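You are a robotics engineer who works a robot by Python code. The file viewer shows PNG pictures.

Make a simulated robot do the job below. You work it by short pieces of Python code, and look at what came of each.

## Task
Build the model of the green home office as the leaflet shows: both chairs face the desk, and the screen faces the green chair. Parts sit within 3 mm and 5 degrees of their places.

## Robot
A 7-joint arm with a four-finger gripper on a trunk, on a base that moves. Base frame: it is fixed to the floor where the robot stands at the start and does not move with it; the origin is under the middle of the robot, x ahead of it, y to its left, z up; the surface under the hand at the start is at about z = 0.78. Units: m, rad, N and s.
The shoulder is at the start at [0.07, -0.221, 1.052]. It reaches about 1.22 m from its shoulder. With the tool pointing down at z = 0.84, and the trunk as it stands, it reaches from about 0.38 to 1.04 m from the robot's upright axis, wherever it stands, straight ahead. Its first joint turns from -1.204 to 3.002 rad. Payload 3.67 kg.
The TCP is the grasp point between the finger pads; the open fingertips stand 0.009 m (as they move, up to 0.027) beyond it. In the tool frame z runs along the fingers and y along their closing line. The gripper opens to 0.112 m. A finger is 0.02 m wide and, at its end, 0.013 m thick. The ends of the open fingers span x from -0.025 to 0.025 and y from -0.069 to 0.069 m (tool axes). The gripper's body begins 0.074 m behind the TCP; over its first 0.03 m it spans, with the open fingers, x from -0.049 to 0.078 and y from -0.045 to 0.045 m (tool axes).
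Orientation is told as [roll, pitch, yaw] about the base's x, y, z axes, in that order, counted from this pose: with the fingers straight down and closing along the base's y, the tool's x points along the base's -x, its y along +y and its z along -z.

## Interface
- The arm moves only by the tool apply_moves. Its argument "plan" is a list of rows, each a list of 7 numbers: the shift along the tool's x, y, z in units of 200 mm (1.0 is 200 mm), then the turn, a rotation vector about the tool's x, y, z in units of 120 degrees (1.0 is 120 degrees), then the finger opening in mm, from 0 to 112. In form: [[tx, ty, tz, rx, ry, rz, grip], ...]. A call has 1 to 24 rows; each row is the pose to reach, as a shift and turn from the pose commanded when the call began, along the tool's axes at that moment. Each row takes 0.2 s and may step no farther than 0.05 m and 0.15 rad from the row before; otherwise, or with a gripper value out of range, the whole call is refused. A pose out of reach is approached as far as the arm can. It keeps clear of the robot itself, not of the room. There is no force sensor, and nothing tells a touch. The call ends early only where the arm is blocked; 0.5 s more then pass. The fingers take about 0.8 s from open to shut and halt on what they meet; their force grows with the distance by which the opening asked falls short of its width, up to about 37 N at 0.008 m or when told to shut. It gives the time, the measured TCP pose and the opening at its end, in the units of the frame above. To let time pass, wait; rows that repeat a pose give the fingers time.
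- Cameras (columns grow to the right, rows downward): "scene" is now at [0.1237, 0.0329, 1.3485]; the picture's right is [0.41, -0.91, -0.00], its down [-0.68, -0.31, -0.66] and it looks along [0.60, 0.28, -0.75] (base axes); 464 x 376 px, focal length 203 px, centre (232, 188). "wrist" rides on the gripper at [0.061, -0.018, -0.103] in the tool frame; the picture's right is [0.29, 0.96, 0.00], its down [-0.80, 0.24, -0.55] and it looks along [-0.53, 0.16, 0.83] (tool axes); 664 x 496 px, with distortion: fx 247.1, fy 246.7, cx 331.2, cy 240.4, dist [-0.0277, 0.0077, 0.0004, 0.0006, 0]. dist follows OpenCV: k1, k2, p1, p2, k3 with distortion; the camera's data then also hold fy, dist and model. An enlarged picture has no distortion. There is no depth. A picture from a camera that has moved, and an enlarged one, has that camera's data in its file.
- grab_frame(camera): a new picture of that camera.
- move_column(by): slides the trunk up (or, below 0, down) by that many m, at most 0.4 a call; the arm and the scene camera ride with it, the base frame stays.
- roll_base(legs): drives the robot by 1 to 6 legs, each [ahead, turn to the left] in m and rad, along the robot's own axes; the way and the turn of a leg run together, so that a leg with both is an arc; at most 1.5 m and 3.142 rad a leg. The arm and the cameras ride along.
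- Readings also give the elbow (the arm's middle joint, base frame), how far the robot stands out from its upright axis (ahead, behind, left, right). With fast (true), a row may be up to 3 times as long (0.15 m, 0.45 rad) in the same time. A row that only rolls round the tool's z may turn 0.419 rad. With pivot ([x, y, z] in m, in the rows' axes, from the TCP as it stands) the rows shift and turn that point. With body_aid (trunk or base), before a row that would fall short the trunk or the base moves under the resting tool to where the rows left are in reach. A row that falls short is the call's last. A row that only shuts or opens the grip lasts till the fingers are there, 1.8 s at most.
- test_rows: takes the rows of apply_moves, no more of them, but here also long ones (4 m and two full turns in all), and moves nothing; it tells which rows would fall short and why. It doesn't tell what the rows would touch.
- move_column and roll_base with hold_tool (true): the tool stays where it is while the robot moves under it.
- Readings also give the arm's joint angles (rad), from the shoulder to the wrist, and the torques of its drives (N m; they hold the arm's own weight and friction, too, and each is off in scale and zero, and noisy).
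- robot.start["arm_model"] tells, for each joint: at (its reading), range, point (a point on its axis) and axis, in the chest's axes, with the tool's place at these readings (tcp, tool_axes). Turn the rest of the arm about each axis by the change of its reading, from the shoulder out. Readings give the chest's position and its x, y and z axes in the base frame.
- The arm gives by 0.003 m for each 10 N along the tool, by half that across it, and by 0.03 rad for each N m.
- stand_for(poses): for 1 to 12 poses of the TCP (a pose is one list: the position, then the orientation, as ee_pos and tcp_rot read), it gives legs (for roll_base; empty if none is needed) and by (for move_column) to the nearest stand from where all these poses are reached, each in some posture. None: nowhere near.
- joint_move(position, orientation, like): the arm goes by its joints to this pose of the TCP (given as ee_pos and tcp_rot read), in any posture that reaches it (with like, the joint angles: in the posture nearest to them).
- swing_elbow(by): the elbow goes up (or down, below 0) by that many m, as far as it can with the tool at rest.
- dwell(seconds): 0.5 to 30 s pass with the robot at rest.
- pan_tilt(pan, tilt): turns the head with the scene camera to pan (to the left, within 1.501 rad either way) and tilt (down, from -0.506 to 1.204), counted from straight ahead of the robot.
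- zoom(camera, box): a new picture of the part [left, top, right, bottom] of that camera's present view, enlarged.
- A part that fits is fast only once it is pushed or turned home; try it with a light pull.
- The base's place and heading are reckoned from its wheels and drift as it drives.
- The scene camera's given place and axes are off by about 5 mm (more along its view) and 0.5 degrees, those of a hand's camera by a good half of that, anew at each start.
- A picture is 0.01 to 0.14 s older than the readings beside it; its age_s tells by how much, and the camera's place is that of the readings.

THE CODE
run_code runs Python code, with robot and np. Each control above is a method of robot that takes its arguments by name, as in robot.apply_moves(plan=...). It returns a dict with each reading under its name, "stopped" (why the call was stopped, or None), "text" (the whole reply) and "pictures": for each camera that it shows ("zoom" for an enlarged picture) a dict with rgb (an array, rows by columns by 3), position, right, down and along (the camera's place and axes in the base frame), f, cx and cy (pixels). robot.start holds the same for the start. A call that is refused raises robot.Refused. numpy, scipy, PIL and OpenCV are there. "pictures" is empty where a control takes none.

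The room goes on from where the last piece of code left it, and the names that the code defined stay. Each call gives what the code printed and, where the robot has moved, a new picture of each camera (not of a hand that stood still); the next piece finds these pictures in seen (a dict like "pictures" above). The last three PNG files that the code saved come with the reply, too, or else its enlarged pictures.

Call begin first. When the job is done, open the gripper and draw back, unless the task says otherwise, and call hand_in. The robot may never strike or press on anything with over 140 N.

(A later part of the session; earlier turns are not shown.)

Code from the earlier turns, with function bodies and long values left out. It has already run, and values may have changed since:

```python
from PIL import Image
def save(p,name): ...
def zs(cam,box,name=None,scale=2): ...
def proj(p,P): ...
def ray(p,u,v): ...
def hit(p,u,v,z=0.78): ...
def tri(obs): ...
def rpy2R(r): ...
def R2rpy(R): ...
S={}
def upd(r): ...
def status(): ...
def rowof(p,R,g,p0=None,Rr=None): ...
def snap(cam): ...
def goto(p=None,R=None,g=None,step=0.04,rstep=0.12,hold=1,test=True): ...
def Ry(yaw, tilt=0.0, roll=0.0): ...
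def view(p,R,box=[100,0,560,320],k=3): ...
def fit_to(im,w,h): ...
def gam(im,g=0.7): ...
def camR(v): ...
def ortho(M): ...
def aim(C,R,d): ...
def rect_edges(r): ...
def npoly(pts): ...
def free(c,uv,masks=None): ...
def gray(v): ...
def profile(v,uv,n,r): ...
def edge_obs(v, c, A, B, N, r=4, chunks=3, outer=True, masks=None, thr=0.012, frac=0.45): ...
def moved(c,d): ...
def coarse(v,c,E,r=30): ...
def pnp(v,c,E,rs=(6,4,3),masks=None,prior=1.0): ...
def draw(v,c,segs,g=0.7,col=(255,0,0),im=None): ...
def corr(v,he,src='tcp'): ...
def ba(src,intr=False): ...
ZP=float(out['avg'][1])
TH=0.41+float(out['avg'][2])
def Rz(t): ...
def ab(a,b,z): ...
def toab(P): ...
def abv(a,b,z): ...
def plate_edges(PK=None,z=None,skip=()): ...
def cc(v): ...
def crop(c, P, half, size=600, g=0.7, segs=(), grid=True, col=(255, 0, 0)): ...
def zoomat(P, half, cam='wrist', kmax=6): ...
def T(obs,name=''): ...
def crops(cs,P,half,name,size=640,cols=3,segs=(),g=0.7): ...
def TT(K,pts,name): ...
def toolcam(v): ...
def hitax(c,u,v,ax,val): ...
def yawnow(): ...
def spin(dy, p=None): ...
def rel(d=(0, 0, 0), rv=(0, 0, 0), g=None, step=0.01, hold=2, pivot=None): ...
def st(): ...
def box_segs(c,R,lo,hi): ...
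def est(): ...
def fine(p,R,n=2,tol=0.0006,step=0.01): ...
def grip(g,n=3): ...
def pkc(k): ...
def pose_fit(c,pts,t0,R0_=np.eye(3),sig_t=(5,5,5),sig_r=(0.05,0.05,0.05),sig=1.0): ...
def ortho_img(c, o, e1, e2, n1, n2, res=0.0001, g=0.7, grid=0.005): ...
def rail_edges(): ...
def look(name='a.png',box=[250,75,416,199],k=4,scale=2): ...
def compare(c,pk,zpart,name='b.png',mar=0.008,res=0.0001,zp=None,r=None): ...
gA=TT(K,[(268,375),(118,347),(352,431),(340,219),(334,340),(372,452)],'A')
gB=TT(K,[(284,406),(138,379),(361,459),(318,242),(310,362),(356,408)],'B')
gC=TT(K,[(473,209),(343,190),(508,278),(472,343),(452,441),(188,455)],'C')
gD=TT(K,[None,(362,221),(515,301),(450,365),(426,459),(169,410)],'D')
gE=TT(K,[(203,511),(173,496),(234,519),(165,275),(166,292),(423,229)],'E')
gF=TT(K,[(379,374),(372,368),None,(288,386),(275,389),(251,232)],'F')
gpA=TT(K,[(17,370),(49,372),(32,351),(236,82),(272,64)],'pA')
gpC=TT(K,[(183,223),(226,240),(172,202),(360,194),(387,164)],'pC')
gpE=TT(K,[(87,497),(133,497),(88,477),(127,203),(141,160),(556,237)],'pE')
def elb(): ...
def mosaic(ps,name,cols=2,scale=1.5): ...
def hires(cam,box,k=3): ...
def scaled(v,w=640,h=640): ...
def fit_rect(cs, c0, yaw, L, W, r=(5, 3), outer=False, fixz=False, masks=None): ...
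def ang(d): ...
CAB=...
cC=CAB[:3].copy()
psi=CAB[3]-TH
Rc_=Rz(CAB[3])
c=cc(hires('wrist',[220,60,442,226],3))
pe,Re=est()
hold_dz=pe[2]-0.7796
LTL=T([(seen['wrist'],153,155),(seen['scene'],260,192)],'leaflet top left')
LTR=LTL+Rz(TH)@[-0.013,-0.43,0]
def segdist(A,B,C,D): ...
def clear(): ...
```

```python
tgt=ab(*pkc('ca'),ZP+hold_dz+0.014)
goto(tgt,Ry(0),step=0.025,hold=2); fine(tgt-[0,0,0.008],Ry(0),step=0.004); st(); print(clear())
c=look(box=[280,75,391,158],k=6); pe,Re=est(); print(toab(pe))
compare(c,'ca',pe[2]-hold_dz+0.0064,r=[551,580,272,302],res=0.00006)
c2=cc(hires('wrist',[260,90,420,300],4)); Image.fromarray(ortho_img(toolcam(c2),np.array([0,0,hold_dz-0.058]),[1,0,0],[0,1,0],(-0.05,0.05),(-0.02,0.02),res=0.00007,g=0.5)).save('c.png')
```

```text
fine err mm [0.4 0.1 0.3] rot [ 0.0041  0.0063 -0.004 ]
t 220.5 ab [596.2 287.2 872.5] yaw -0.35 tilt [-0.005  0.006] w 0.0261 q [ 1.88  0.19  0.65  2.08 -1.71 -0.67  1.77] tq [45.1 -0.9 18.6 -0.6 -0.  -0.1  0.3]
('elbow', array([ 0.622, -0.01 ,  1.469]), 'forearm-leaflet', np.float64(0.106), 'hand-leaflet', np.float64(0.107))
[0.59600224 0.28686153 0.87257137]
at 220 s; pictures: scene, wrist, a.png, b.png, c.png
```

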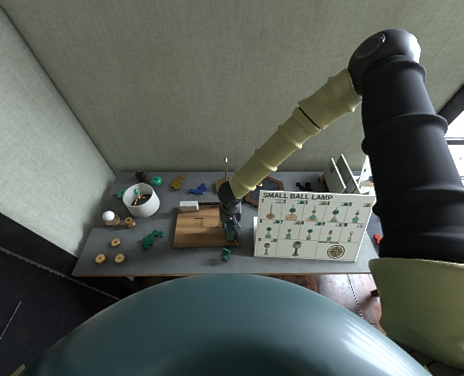

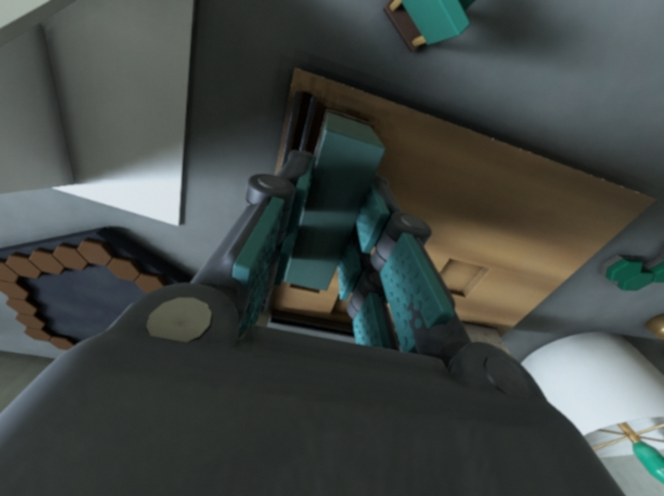

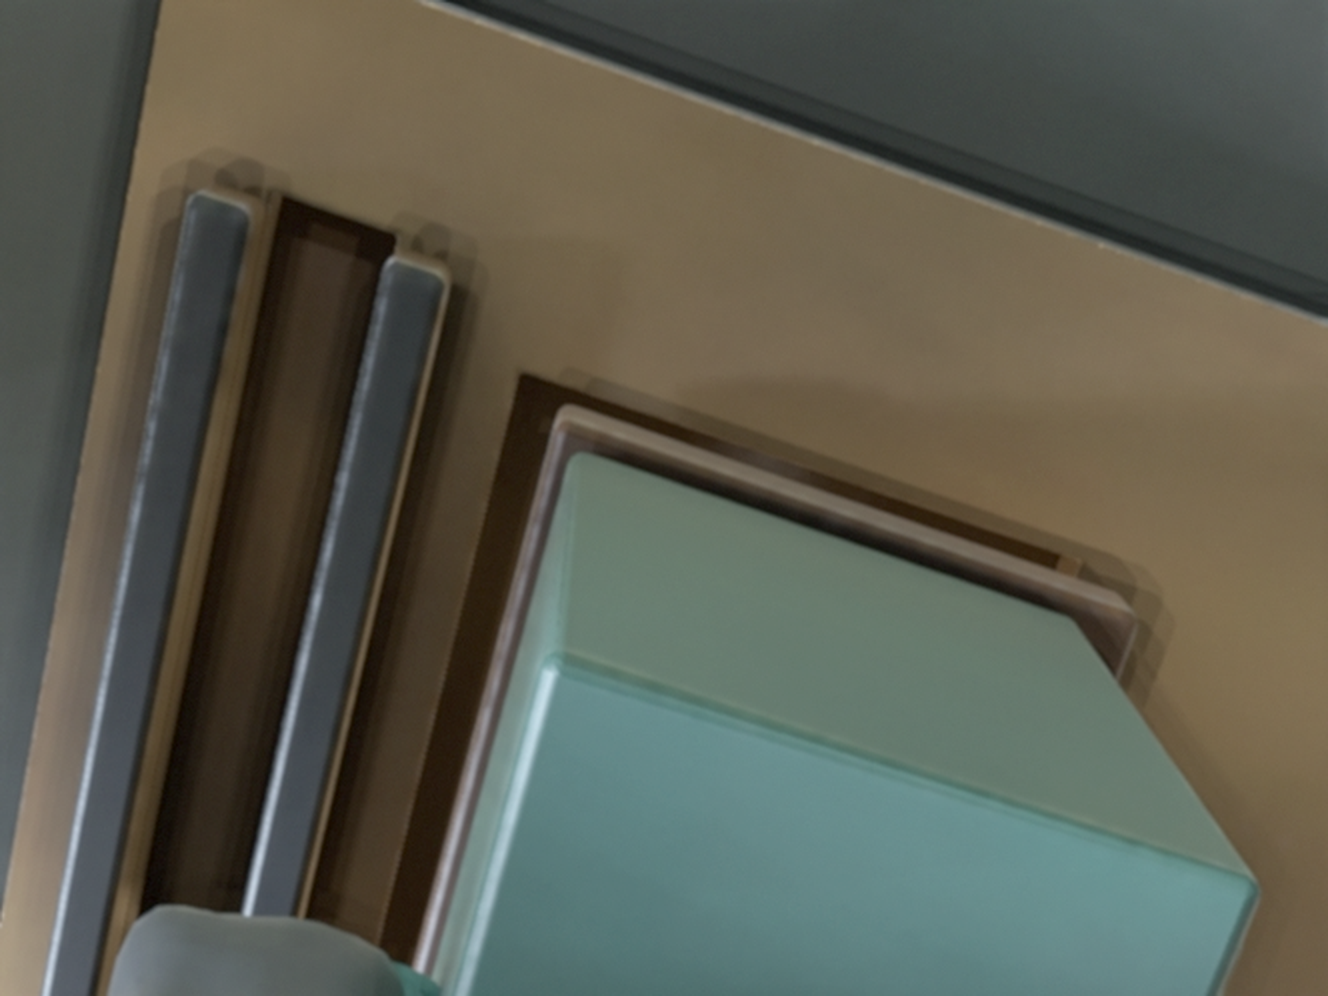

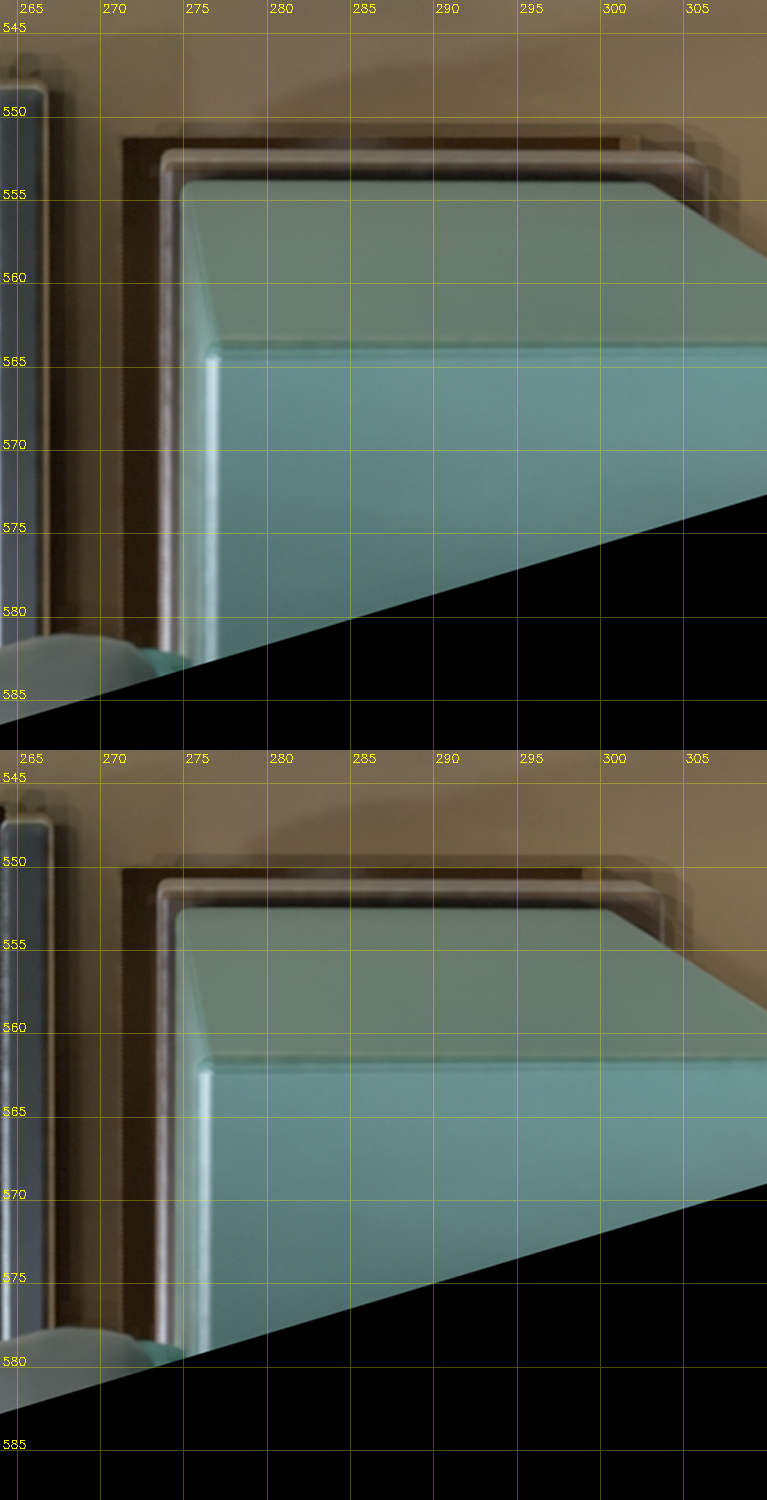

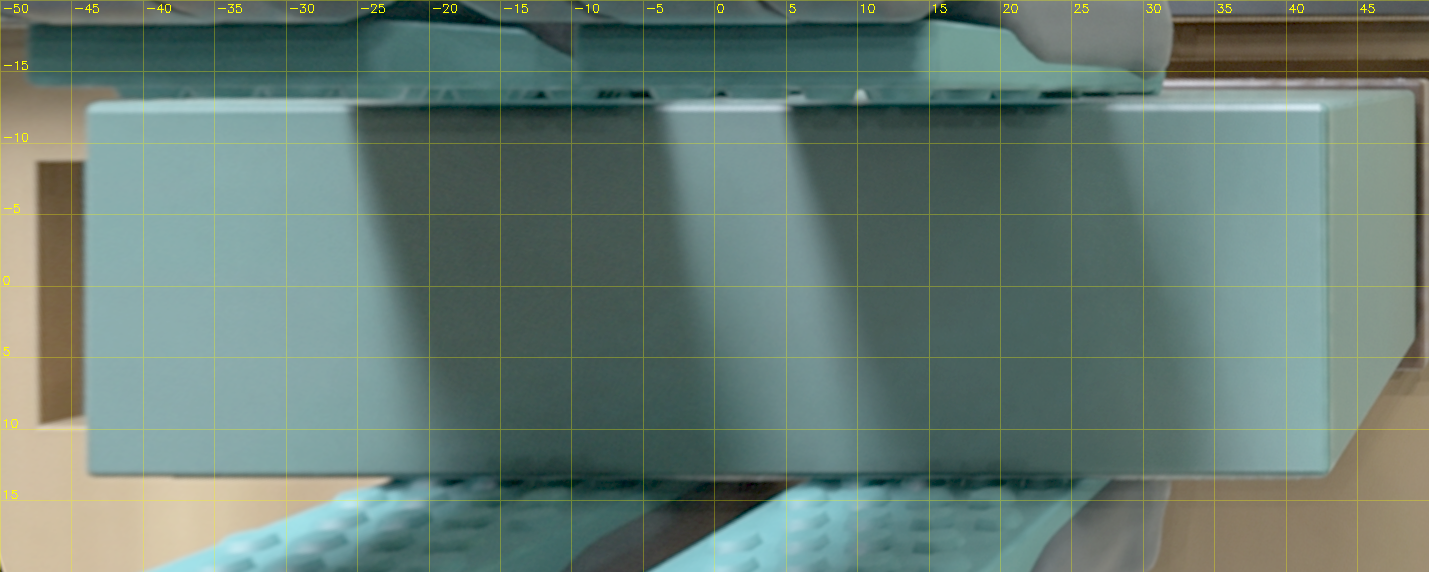

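```python
rel((0.0005,-0.0018,-0.004),(-0.004,-0.005,0.003),step=0.002,hold=3,pivot=[0,0,hold_dz]); st()
c=cc(hires('wrist',[280,75,391,158],6)); pe,Re=est(); print(toab(pe))
compare(c,'ca',pe[2]-hold_dz+0.0064,r=[551,575,272,302],res=0.00006)
```

```text
t 221.7 ab [594.9 285.3 868. ] yaw -0.23 tilt [-0.003 -0.003] w 0.0261 q [ 1.87  0.19  0.64  2.08 -1.73 -0.67  1.79] tq [46.  -1.  17.7 -0.4  0.1 -0.1  0.1]
[0.5960637  0.28557028 0.86790059]
at 222 s; pictures: scene, wrist, b.png
```

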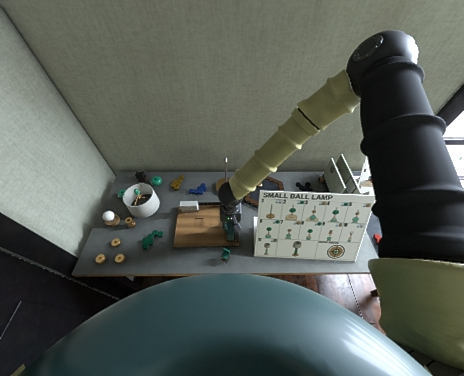

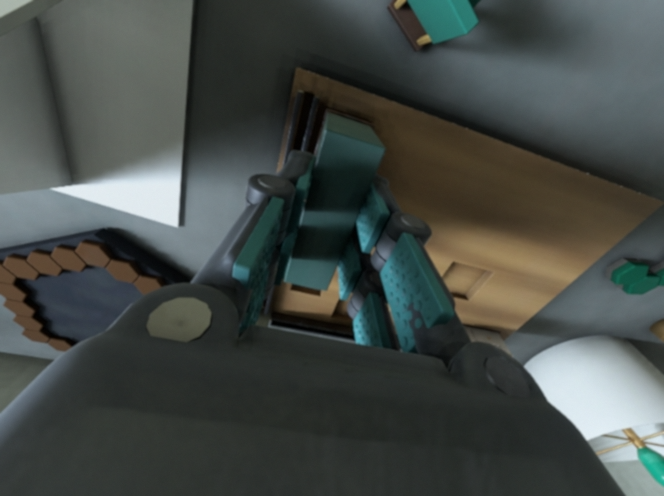

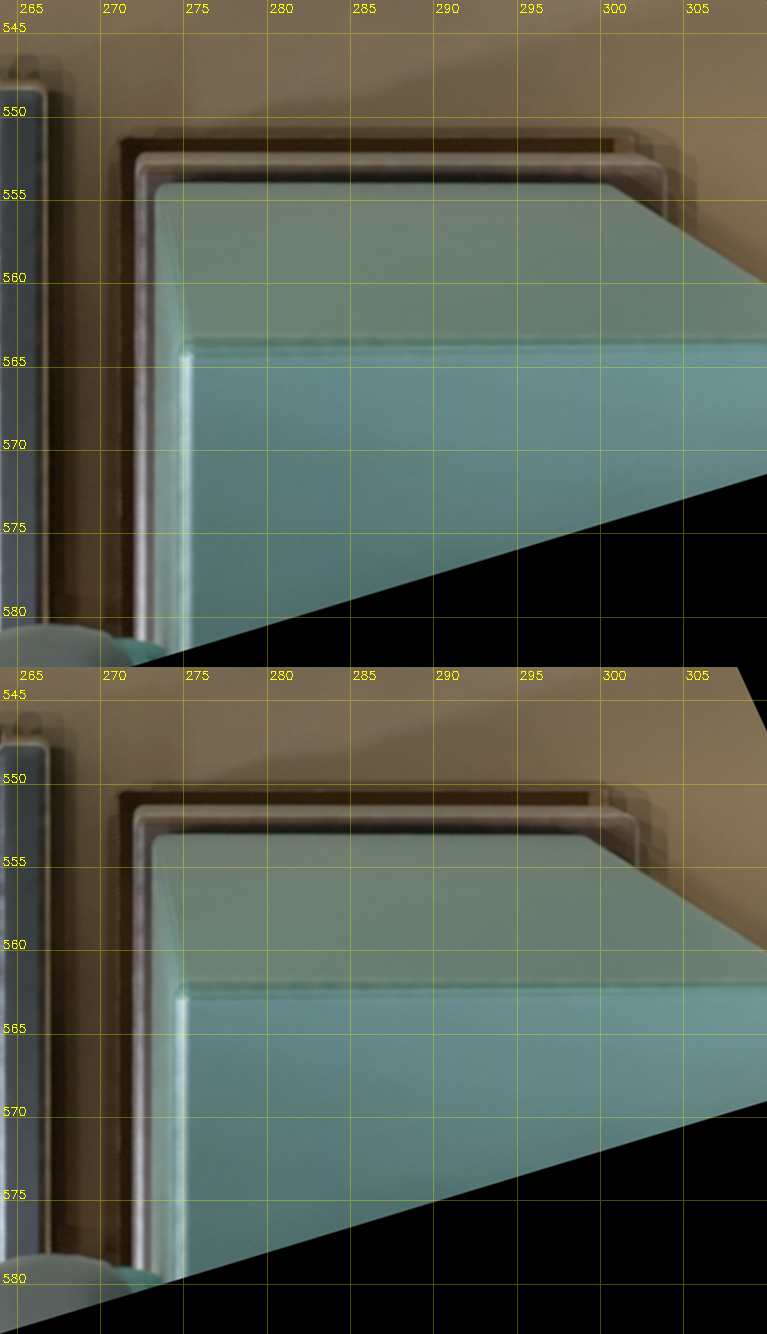

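```python
def ez(): return (toab(est()[0])*1e3).round(1)
rel((0,-0.0005,0),hold=2); rel((0,0,-0.004),step=0.0015,hold=2); st(); c1=cc(hires('wrist',[280,75,391,158],6)); print(ez())
rel((0,0,-0.004),step=0.002,hold=3); st(); c2=cc(hires('wrist',[280,75,391,158],6)); print(ez(),'target z',798.2+hold_dz*1e3)
mosaic([gam(c1['rgb']),gam(c2['rgb'])],'a.png',2,1.3)
```

```text
t 223.5 ab [596.1 285.2 865.3] yaw -0.12 tilt [-0.005 -0.001] w 0.0261 q [ 1.87  0.18  0.64  2.07 -1.74 -0.67  1.79] tq [46.2 -0.6 17.7 -0.3  0.  -0.1  0.2]
[595.8 285.1 865.3]
t 224.6 ab [595.9 286.1 862.1] yaw -0.12 tilt [-0.003 -0.003] w 0.0261 q [ 1.86  0.18  0.64  2.07 -1.74 -0.67  1.8 ] tq [45.5 -0.4 18.  -0.6  0.2 -0.1  0.1]
[594.9 285.9 861.7] target z 860.3739070030736
at 225 s; pictures: scene, wrist, a.png
```

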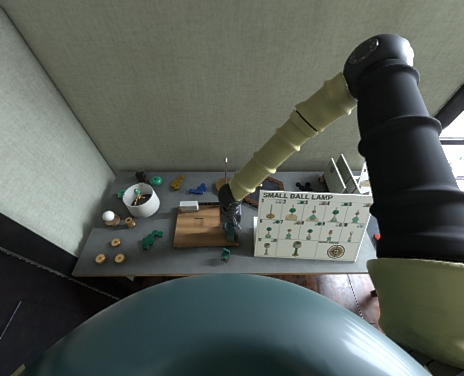

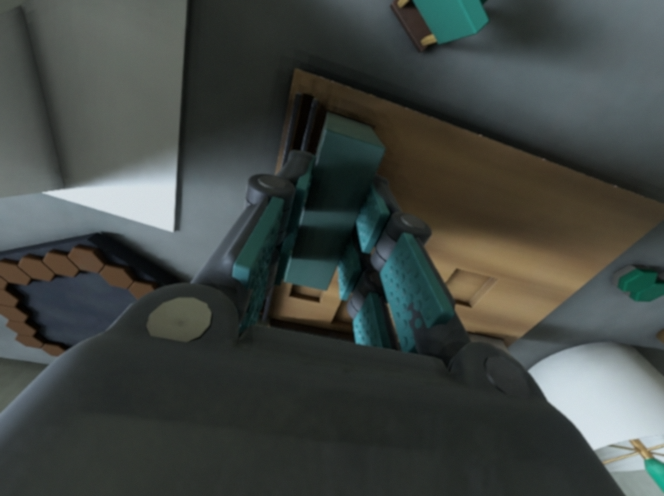

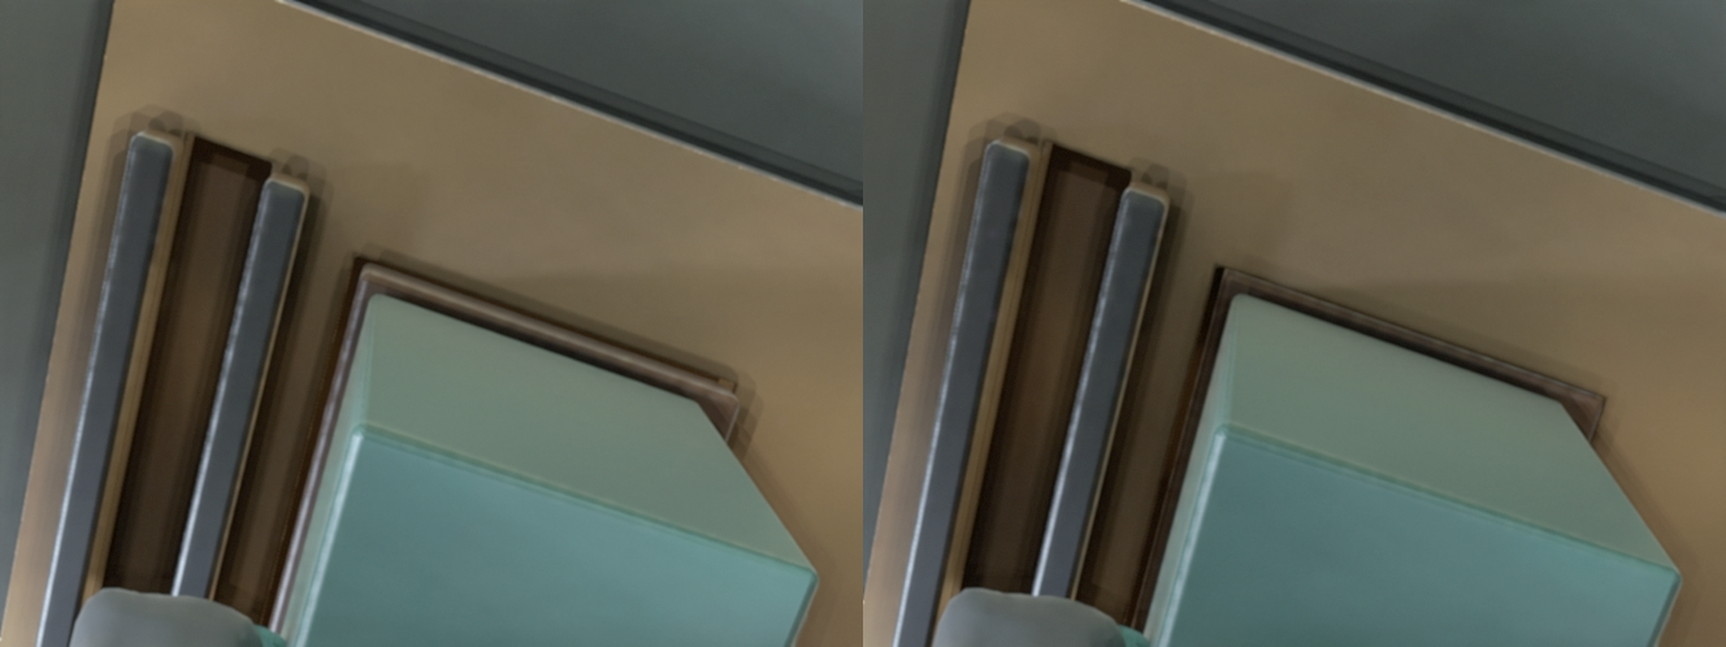

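```python
rel((0,0,-0.003),step=0.002,hold=2); st(); print(ez()); rel((0,0,0.0015),step=0.002,hold=1)
grip(42); rel((0,0,0.06),step=0.02,hold=0); goto(ab(0.58,0.31,0.96),hold=3); st(); print(clear())
c=cc(hires('wrist',[220,20,442,260],3))
Image.fromarray(draw(c,c,box_segs(ab(*pkc('ca'),0.7981),Rz(TH),(-.043,-.014,0.0064),(.043,.012,0.058)))).save('a.png')
cG=(gA+gB+gC+gD)/4; yG=ang(gA+gB-gC-gD); psi=yG-TH; RG=Rz(yG); print(np.degrees(psi),toab(cG))
for q in (gA,gB,gC,gD,gE,gF,gpA,gpC,gpE): print((RG.T@(q-cG)*1e3).round(1))
goto(cG+RG@[0.002,0,0.10],Ry(psi),g=28); goto(cG+RG@[0.002,0,0.045],Ry(psi),hold=3); st(); print(clear())
def chair_segs(o,R): return box_segs(o,R,(-.0132,-.0024,-.030),(.0132,.0024,0))+box_segs(o,R,(-.0132,-.0024,-.035),(.0132,.0242,-.0303))+box_segs(o,R,(-.0143,-.0033,-.068),(.0143,.0252,-.0625))
c=cc(hires('wrist',[250,80,416,204],4)); Image.fromarray(draw(c,c,chair_segs(cG,RG))).resize((1000,746)).save('b.png')
```

```text
t 225.5 ab [596.6 285.8 860.1] yaw -0.06 tilt [ 0.001 -0.002] w 0.0261 q [ 1.86  0.18  0.64  2.06 -1.74 -0.67  1.8 ] tq [43.1 -1.7 16.9 -0.6  0.3  0.2  0.1]
[596.6 286.6 860.2]
t 229.4 ab [581.  309.4 959.9] yaw 0.05 tilt [-0.    -0.002] w 0.0424 q [ 2.01  0.2   0.74  2.16 -1.57 -0.73  1.74] tq [43.3  0.6 17.9 -2.2  0.2 -0.1  0.1]
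('elbow', array([ 0.601, -0.01 ,  1.538]), 'forearm-leaflet', np.float64(0.182), 'hand-leaflet', np.float64(0.134))
60.84803028430251 [0.49870563 0.30466731 0.84772414]
[13.2 -2.4 -0.2]
[13.3  2.4  0.4]
[-13.2  -2.4  -0. ]
[-13.4   2.4  -0.2]
[ 13.3  24.1 -30.3]
[-13.4  24.2 -30.3]
[ 14.1  -2.7 -63.1]
[-14.3  -3.4 -62.6]
[ 13.7  24.9 -62.9]
t 233.1 ab [501.1 305.9 892.5] yaw 60.79 tilt [-0.004  0.001] w 0.0285 q [ 1.92  0.09  0.65  2.26 -1.88 -0.67  1.05] tq [41.4  2.1 15.1  0.5  0.  -0.   0.1]
('elbow', array([0.621, 0.04 , 1.495]), 'forearm-leaflet', np.float64(0.176), 'hand-leaflet', np.float64(0.176))
at 233 s; pictures: scene, wrist, a.png, b.png
```

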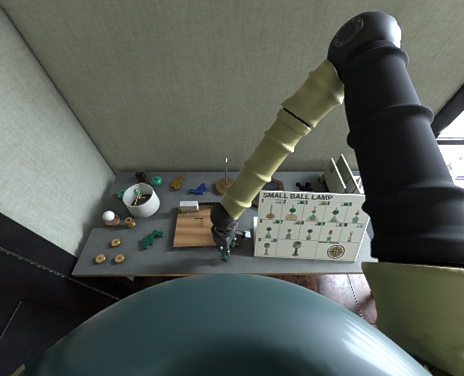

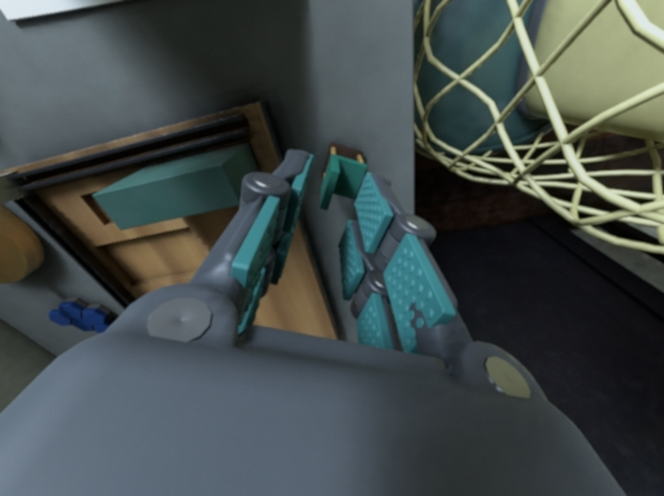

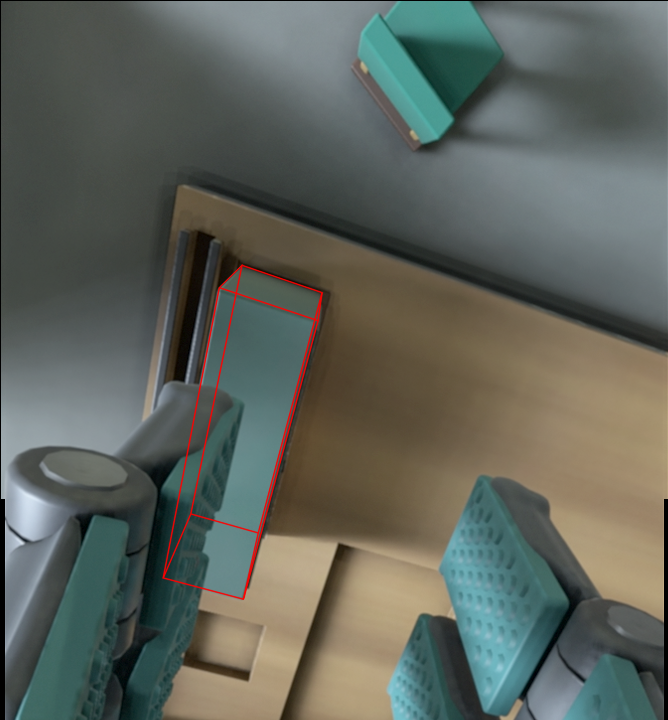

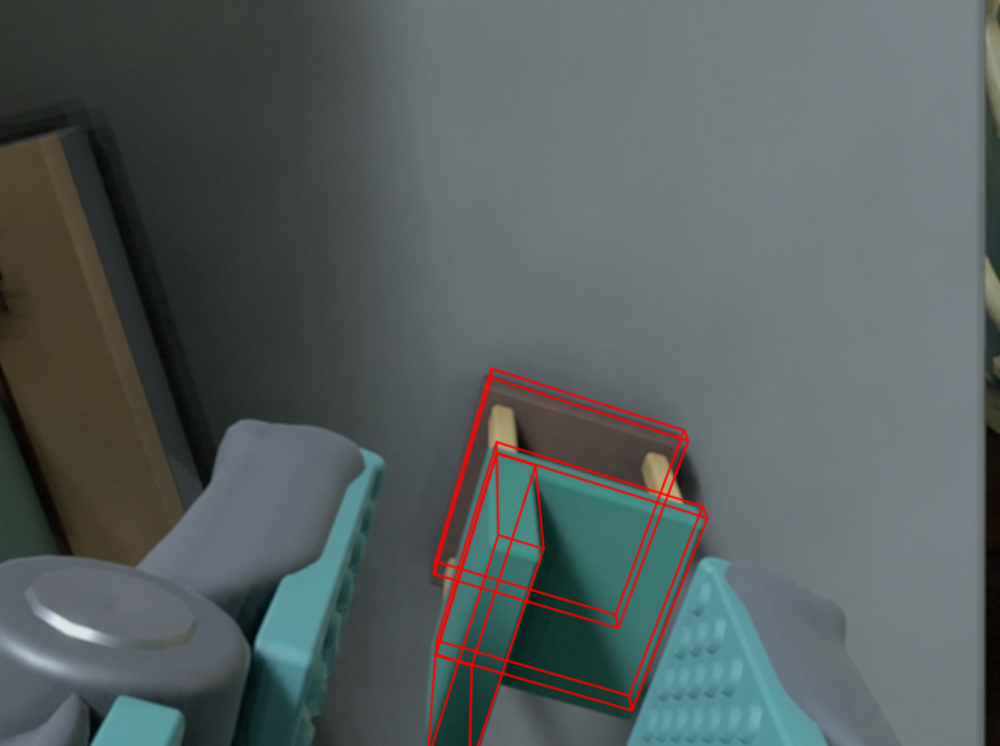

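```python
cG2=cG+RG@[0.0007,0,0]
fine(cG2+RG@[0.002,0,0.004],Ry(psi),n=3); grip(12); grip(8); grip(0,4); st()
pe,Re=est(); hold_dz=pe[2]-0.7796; print(hold_dz)
c0=cc(hires('wrist',[280,115,391,198],6))
rel((0,0,0.02),step=0.007,hold=0); goto(S['p']+[0,0,0.10],step=0.03,hold=2); st()
c1=cc(hires('wrist',[280,115,391,198],6))
tc=toolcam(c1); RT=np.diag([-1.,1,-1])
mosaic([draw(c0,c0,chair_segs(cG2,RG)),draw(tc,tc,chair_segs(np.array([0.002,0,hold_dz-0.068]),RT))],'a.png',2,1.4)
```

```text
fine err mm [-0.8  1.9  2.5] rot [ 0.0027  0.0043 -0.002 ]
t 239.3 ab [499.4 307.5 852.3] yaw 60.84 tilt [-0.007 -0.   ] w 0.0056 q [ 1.85  0.08  0.62  2.22 -1.96 -0.67  1.09] tq [42.6  0.  15.5  1.4  0.2 -0.   0.1]
0.0729102338816704
t 241.7 ab [498.7 306.8 973.8] yaw 60.84 tilt [-0.006  0.   ] w 0.0056 q [ 2.08  0.13  0.72  2.34 -1.69 -0.67  0.94] tq [39.8  1.6 15.3 -1.4  0.2 -0.   0.1]
at 242 s; pictures: scene, wrist, a.png
```

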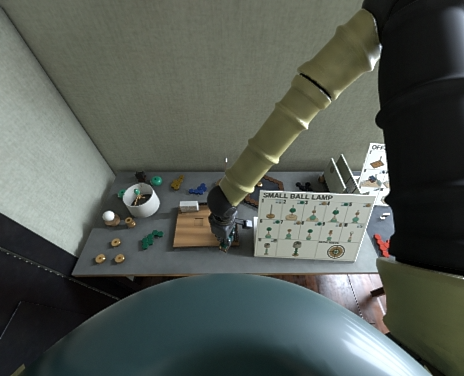

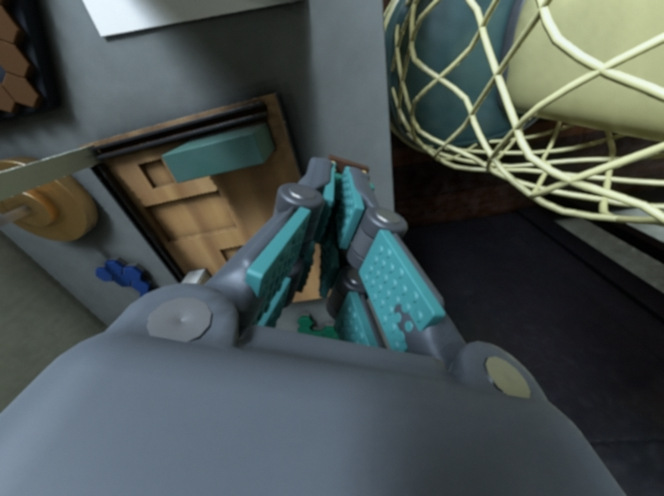

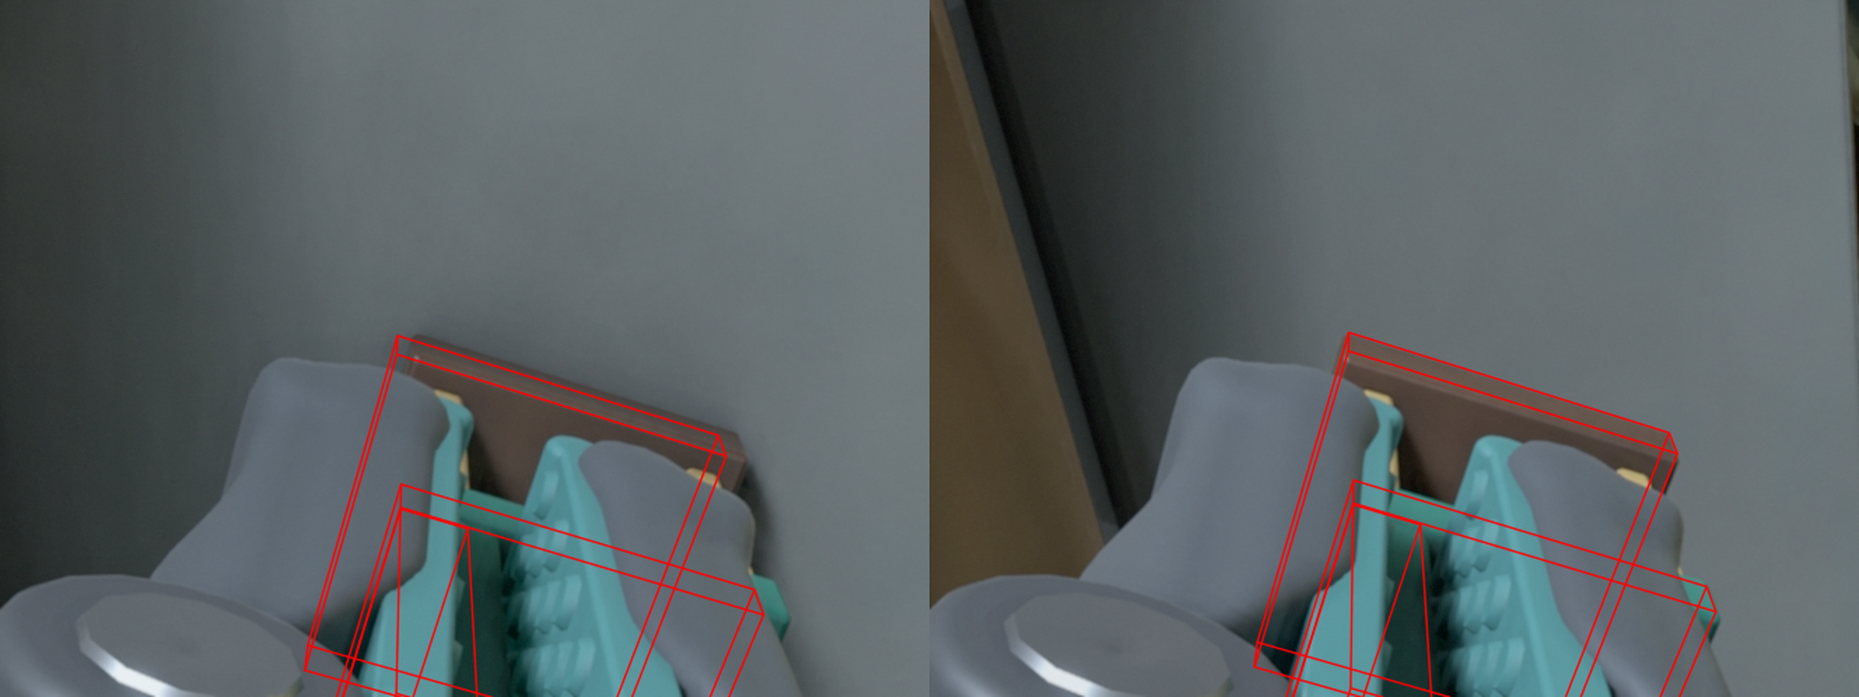

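```python
tgt=ab(*(pkc('gc')+[0.0015,-0.0108]),ZP+hold_dz+0.005)
goto(np.r_[tgt[:2],0.98],Ry(0),step=0.03,hold=2); st(); print(clear())
goto(tgt+[0,0,0.02],Ry(0),step=0.02,hold=2); fine(tgt,Ry(0),step=0.005); st(); print(clear())
c=look(box=[280,115,391,198],k=6,scale=1); pe,Re=est(); print(toab(pe))
compare(c,'gc',pe[2]-hold_dz+0.0060,r=[678,690,282,311],res=0.00005)
zs('scene',[205,175,265,230],'c.png')
```

```text
t 244.3 ab [695.  287.2 979.2] yaw 0.28 tilt [-0.002 -0.005] w 0.0056 q [ 2.04  0.23  0.7   1.96 -1.31 -0.74  1.36] tq [47.2  0.6 19.1 -4.2  0.3 -0.1  0.1]
('elbow', array([ 0.589, -0.027,  1.548]), 'forearm-leaflet', np.float64(0.186), 'hand-leaflet', np.float64(0.121))
fine err mm [ 0.7 -0.4  0.8] rot [-0.0005  0.0002  0.0005]
t 247.9 ab [695.9 285.  883.2] yaw -0.0 tilt [0. 0.] w 0.0056 q [ 1.91  0.16  0.62  1.88 -1.42 -0.64  1.44] tq [48.7 -0.6 17.9 -3.2  0.1 -0.1  0.1]
('elbow', array([0.621, 0.002, 1.488]), 'forearm-leaflet', np.float64(0.124), 'hand-leaflet', np.float64(0.12))
[0.69497703 0.28544621 0.88271785]
at 248 s; pictures: scene, wrist, a.png, b.png, c.png
```

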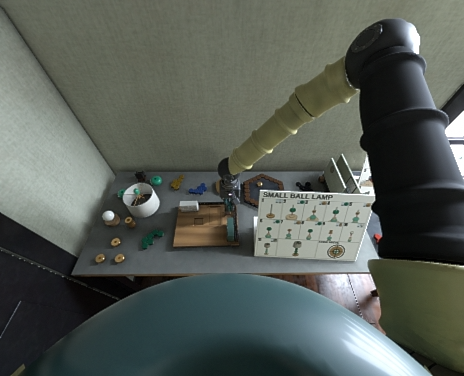

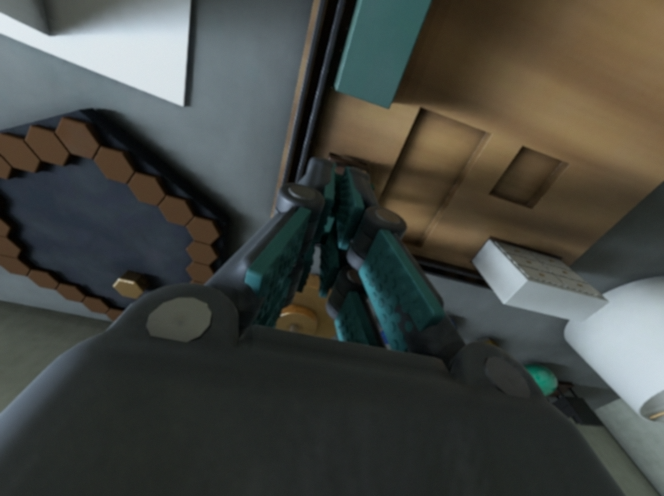

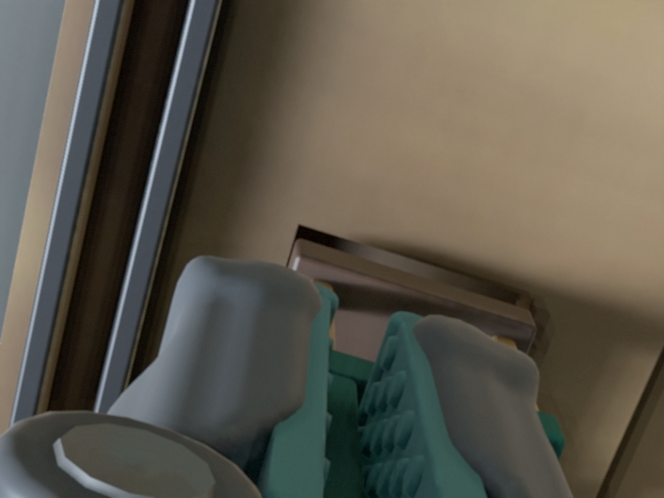

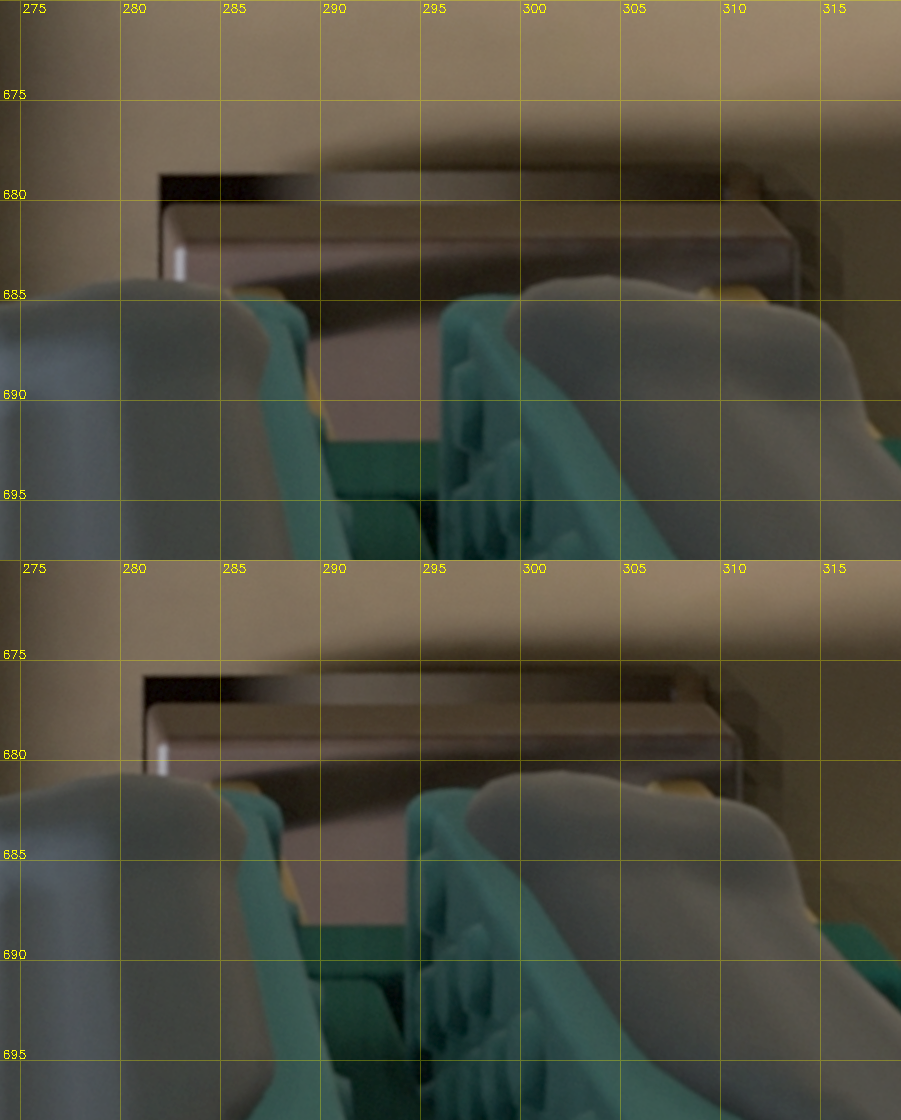

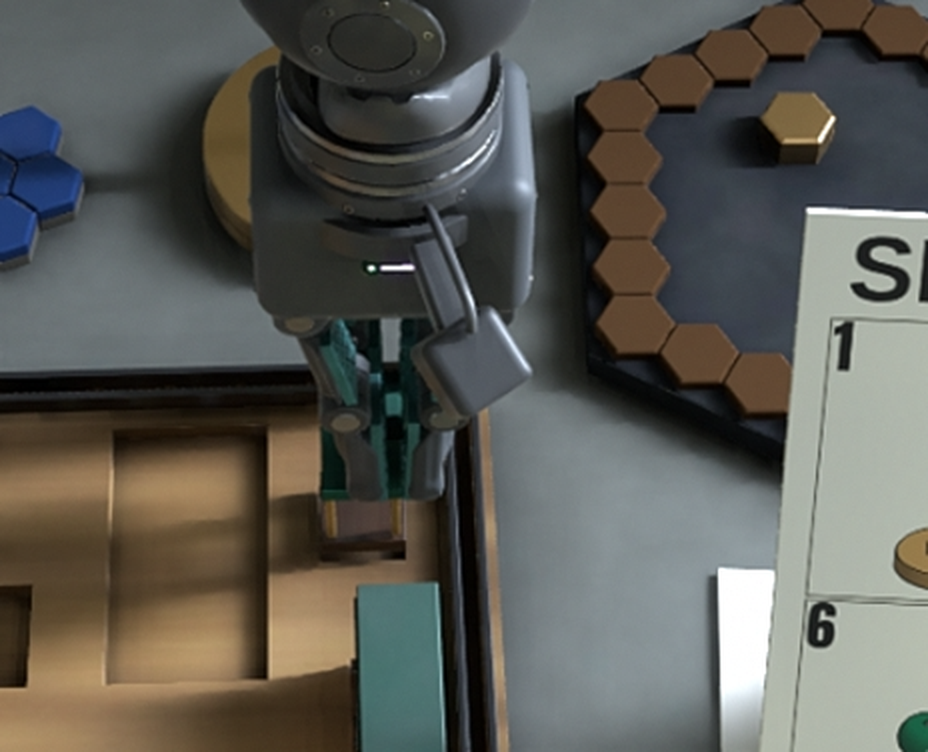

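```python
rel((0.0003,0.0008,-0.004),step=0.002,hold=3); st()
c=cc(hires('wrist',[280,115,391,198],6)); pe,Re=est(); print(toab(pe))
compare(c,'gc',pe[2]-hold_dz+0.0060,r=[680,682,282,311],res=0.00005)
```

```text
t 249.2 ab [694.6 284.2 876.6] yaw -0.0 tilt [0. 0.] w 0.0056 q [ 1.9   0.16  0.62  1.87 -1.43 -0.64  1.44] tq [49.   0.3 18.  -3.2  0.3 -0.1  0.1]
[0.69404114 0.28553245 0.8765758 ]
at 249 s; pictures: scene, wrist, b.png
```

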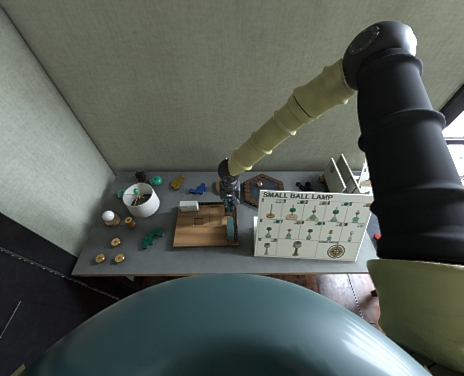

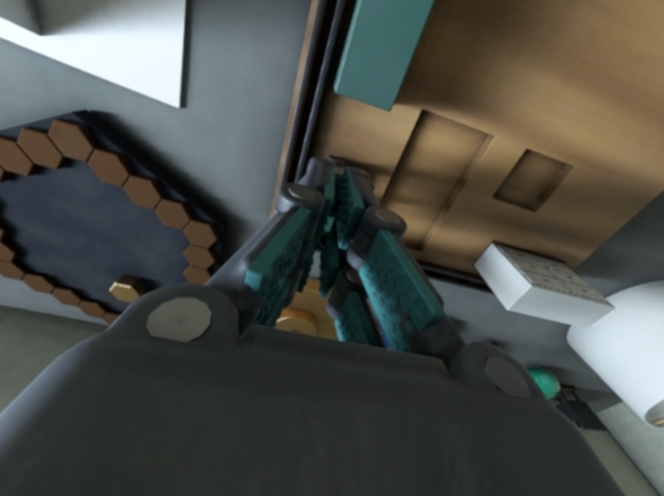

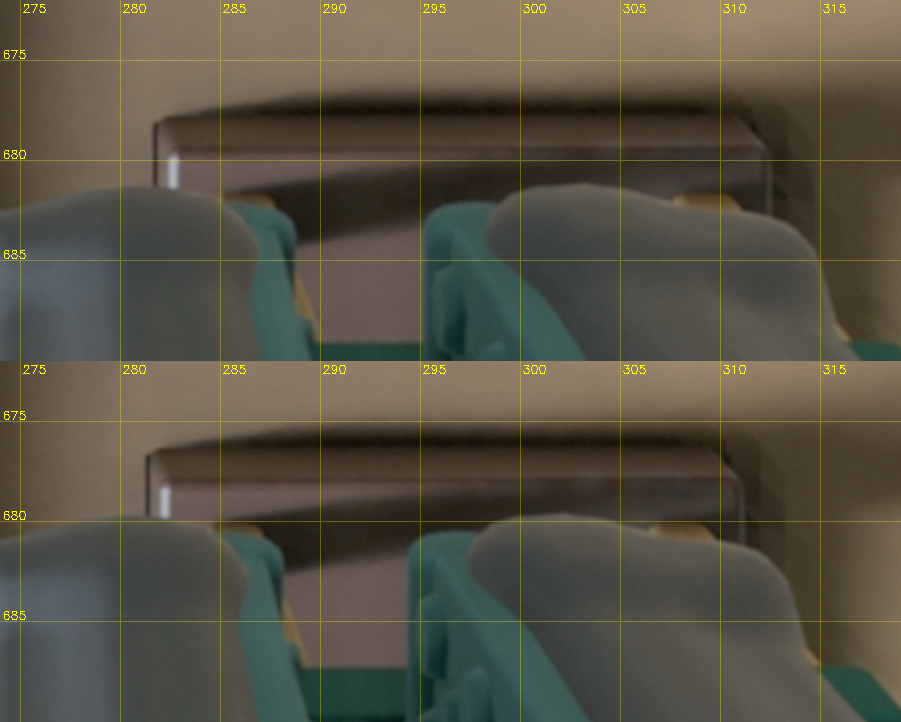

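```python
rel((0.0009,0.0002,0.0008),step=0.002,hold=3); st()
c=cc(hires('wrist',[280,115,391,198],6)); pe,Re=est(); print(toab(pe))
compare(c,'gc',pe[2]-hold_dz+0.0060,r=[680,682,282,311],res=0.00005)
```

```text
t 250.1 ab [695.1 285.7 877.3] yaw -0.0 tilt [0. 0.] w 0.0056 q [ 1.9   0.16  0.62  1.87 -1.42 -0.64  1.44] tq [49.3 -0.6 17.5 -2.7  0.1 -0.1  0.2]
[0.6947032  0.28646709 0.87706995]
at 250 s; pictures: scene, wrist, b.png
```

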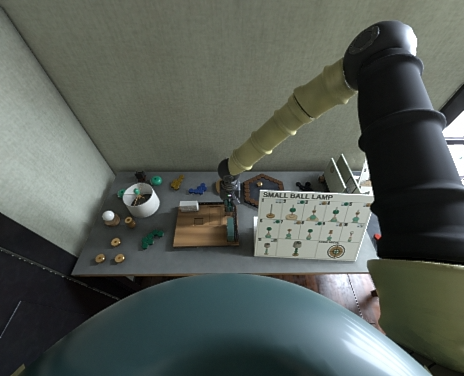

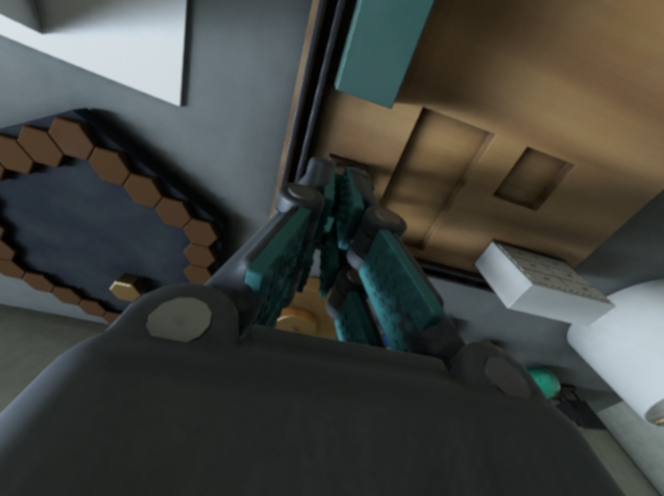

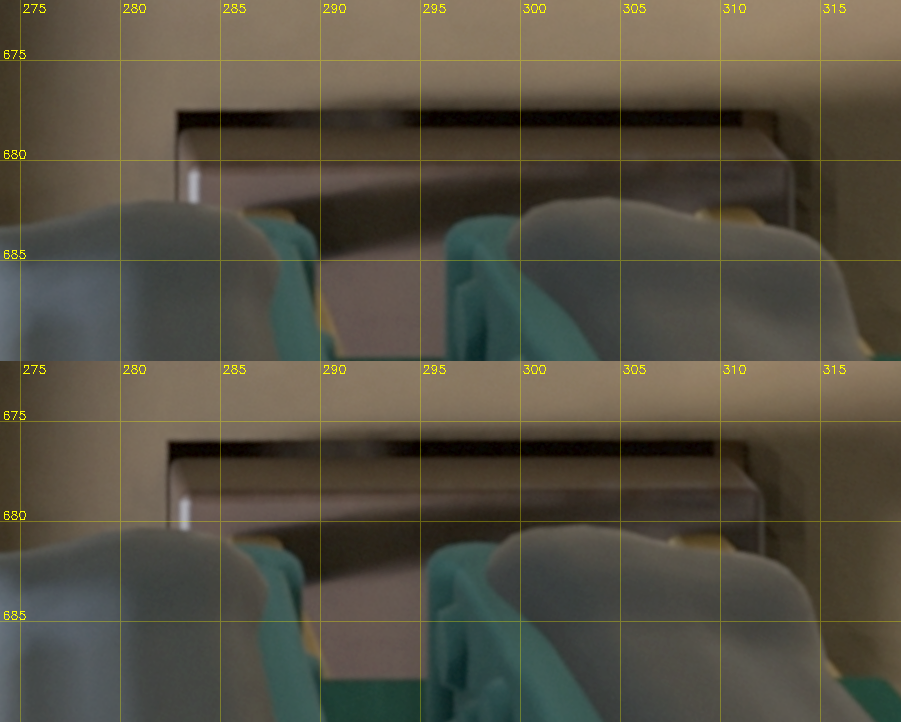

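```python
rel((0,0.0003,0),hold=1); rel((0,0,-0.003),step=0.0015,hold=2); st(); c1=cc(hires('wrist',[280,115,391,198],6)); print(ez())
rel((0,0,-0.003),step=0.0015,hold=3); st(); c2=cc(hires('wrist',[280,115,391,198],6)); print(ez(),'target z',798.2+hold_dz*1e3)
mosaic([gam(c1['rgb']),gam(c2['rgb'])],'a.png',2,1.3)
```

```text
t 251.5 ab [695.1 285.7 875. ] yaw -0.0 tilt [-0.001  0.005] w 0.0056 q [ 1.9   0.16  0.62  1.87 -1.42 -0.64  1.43] tq [49.2 -0.1 18.1 -4.1 -0.1 -0.   0.2]
[694.8 285.6 874.3]
t 252.6 ab [693.4 286.4 870.3] yaw -0.0 tilt [-0.    -0.001] w 0.0056 q [ 1.89  0.15  0.61  1.87 -1.43 -0.63  1.44] tq [48.7  0.4 17.5 -3.   0.1 -0.1  0.1]
[695.1 287.  871.2] target z 871.1102338816704
at 253 s; pictures: scene, wrist, a.png
```

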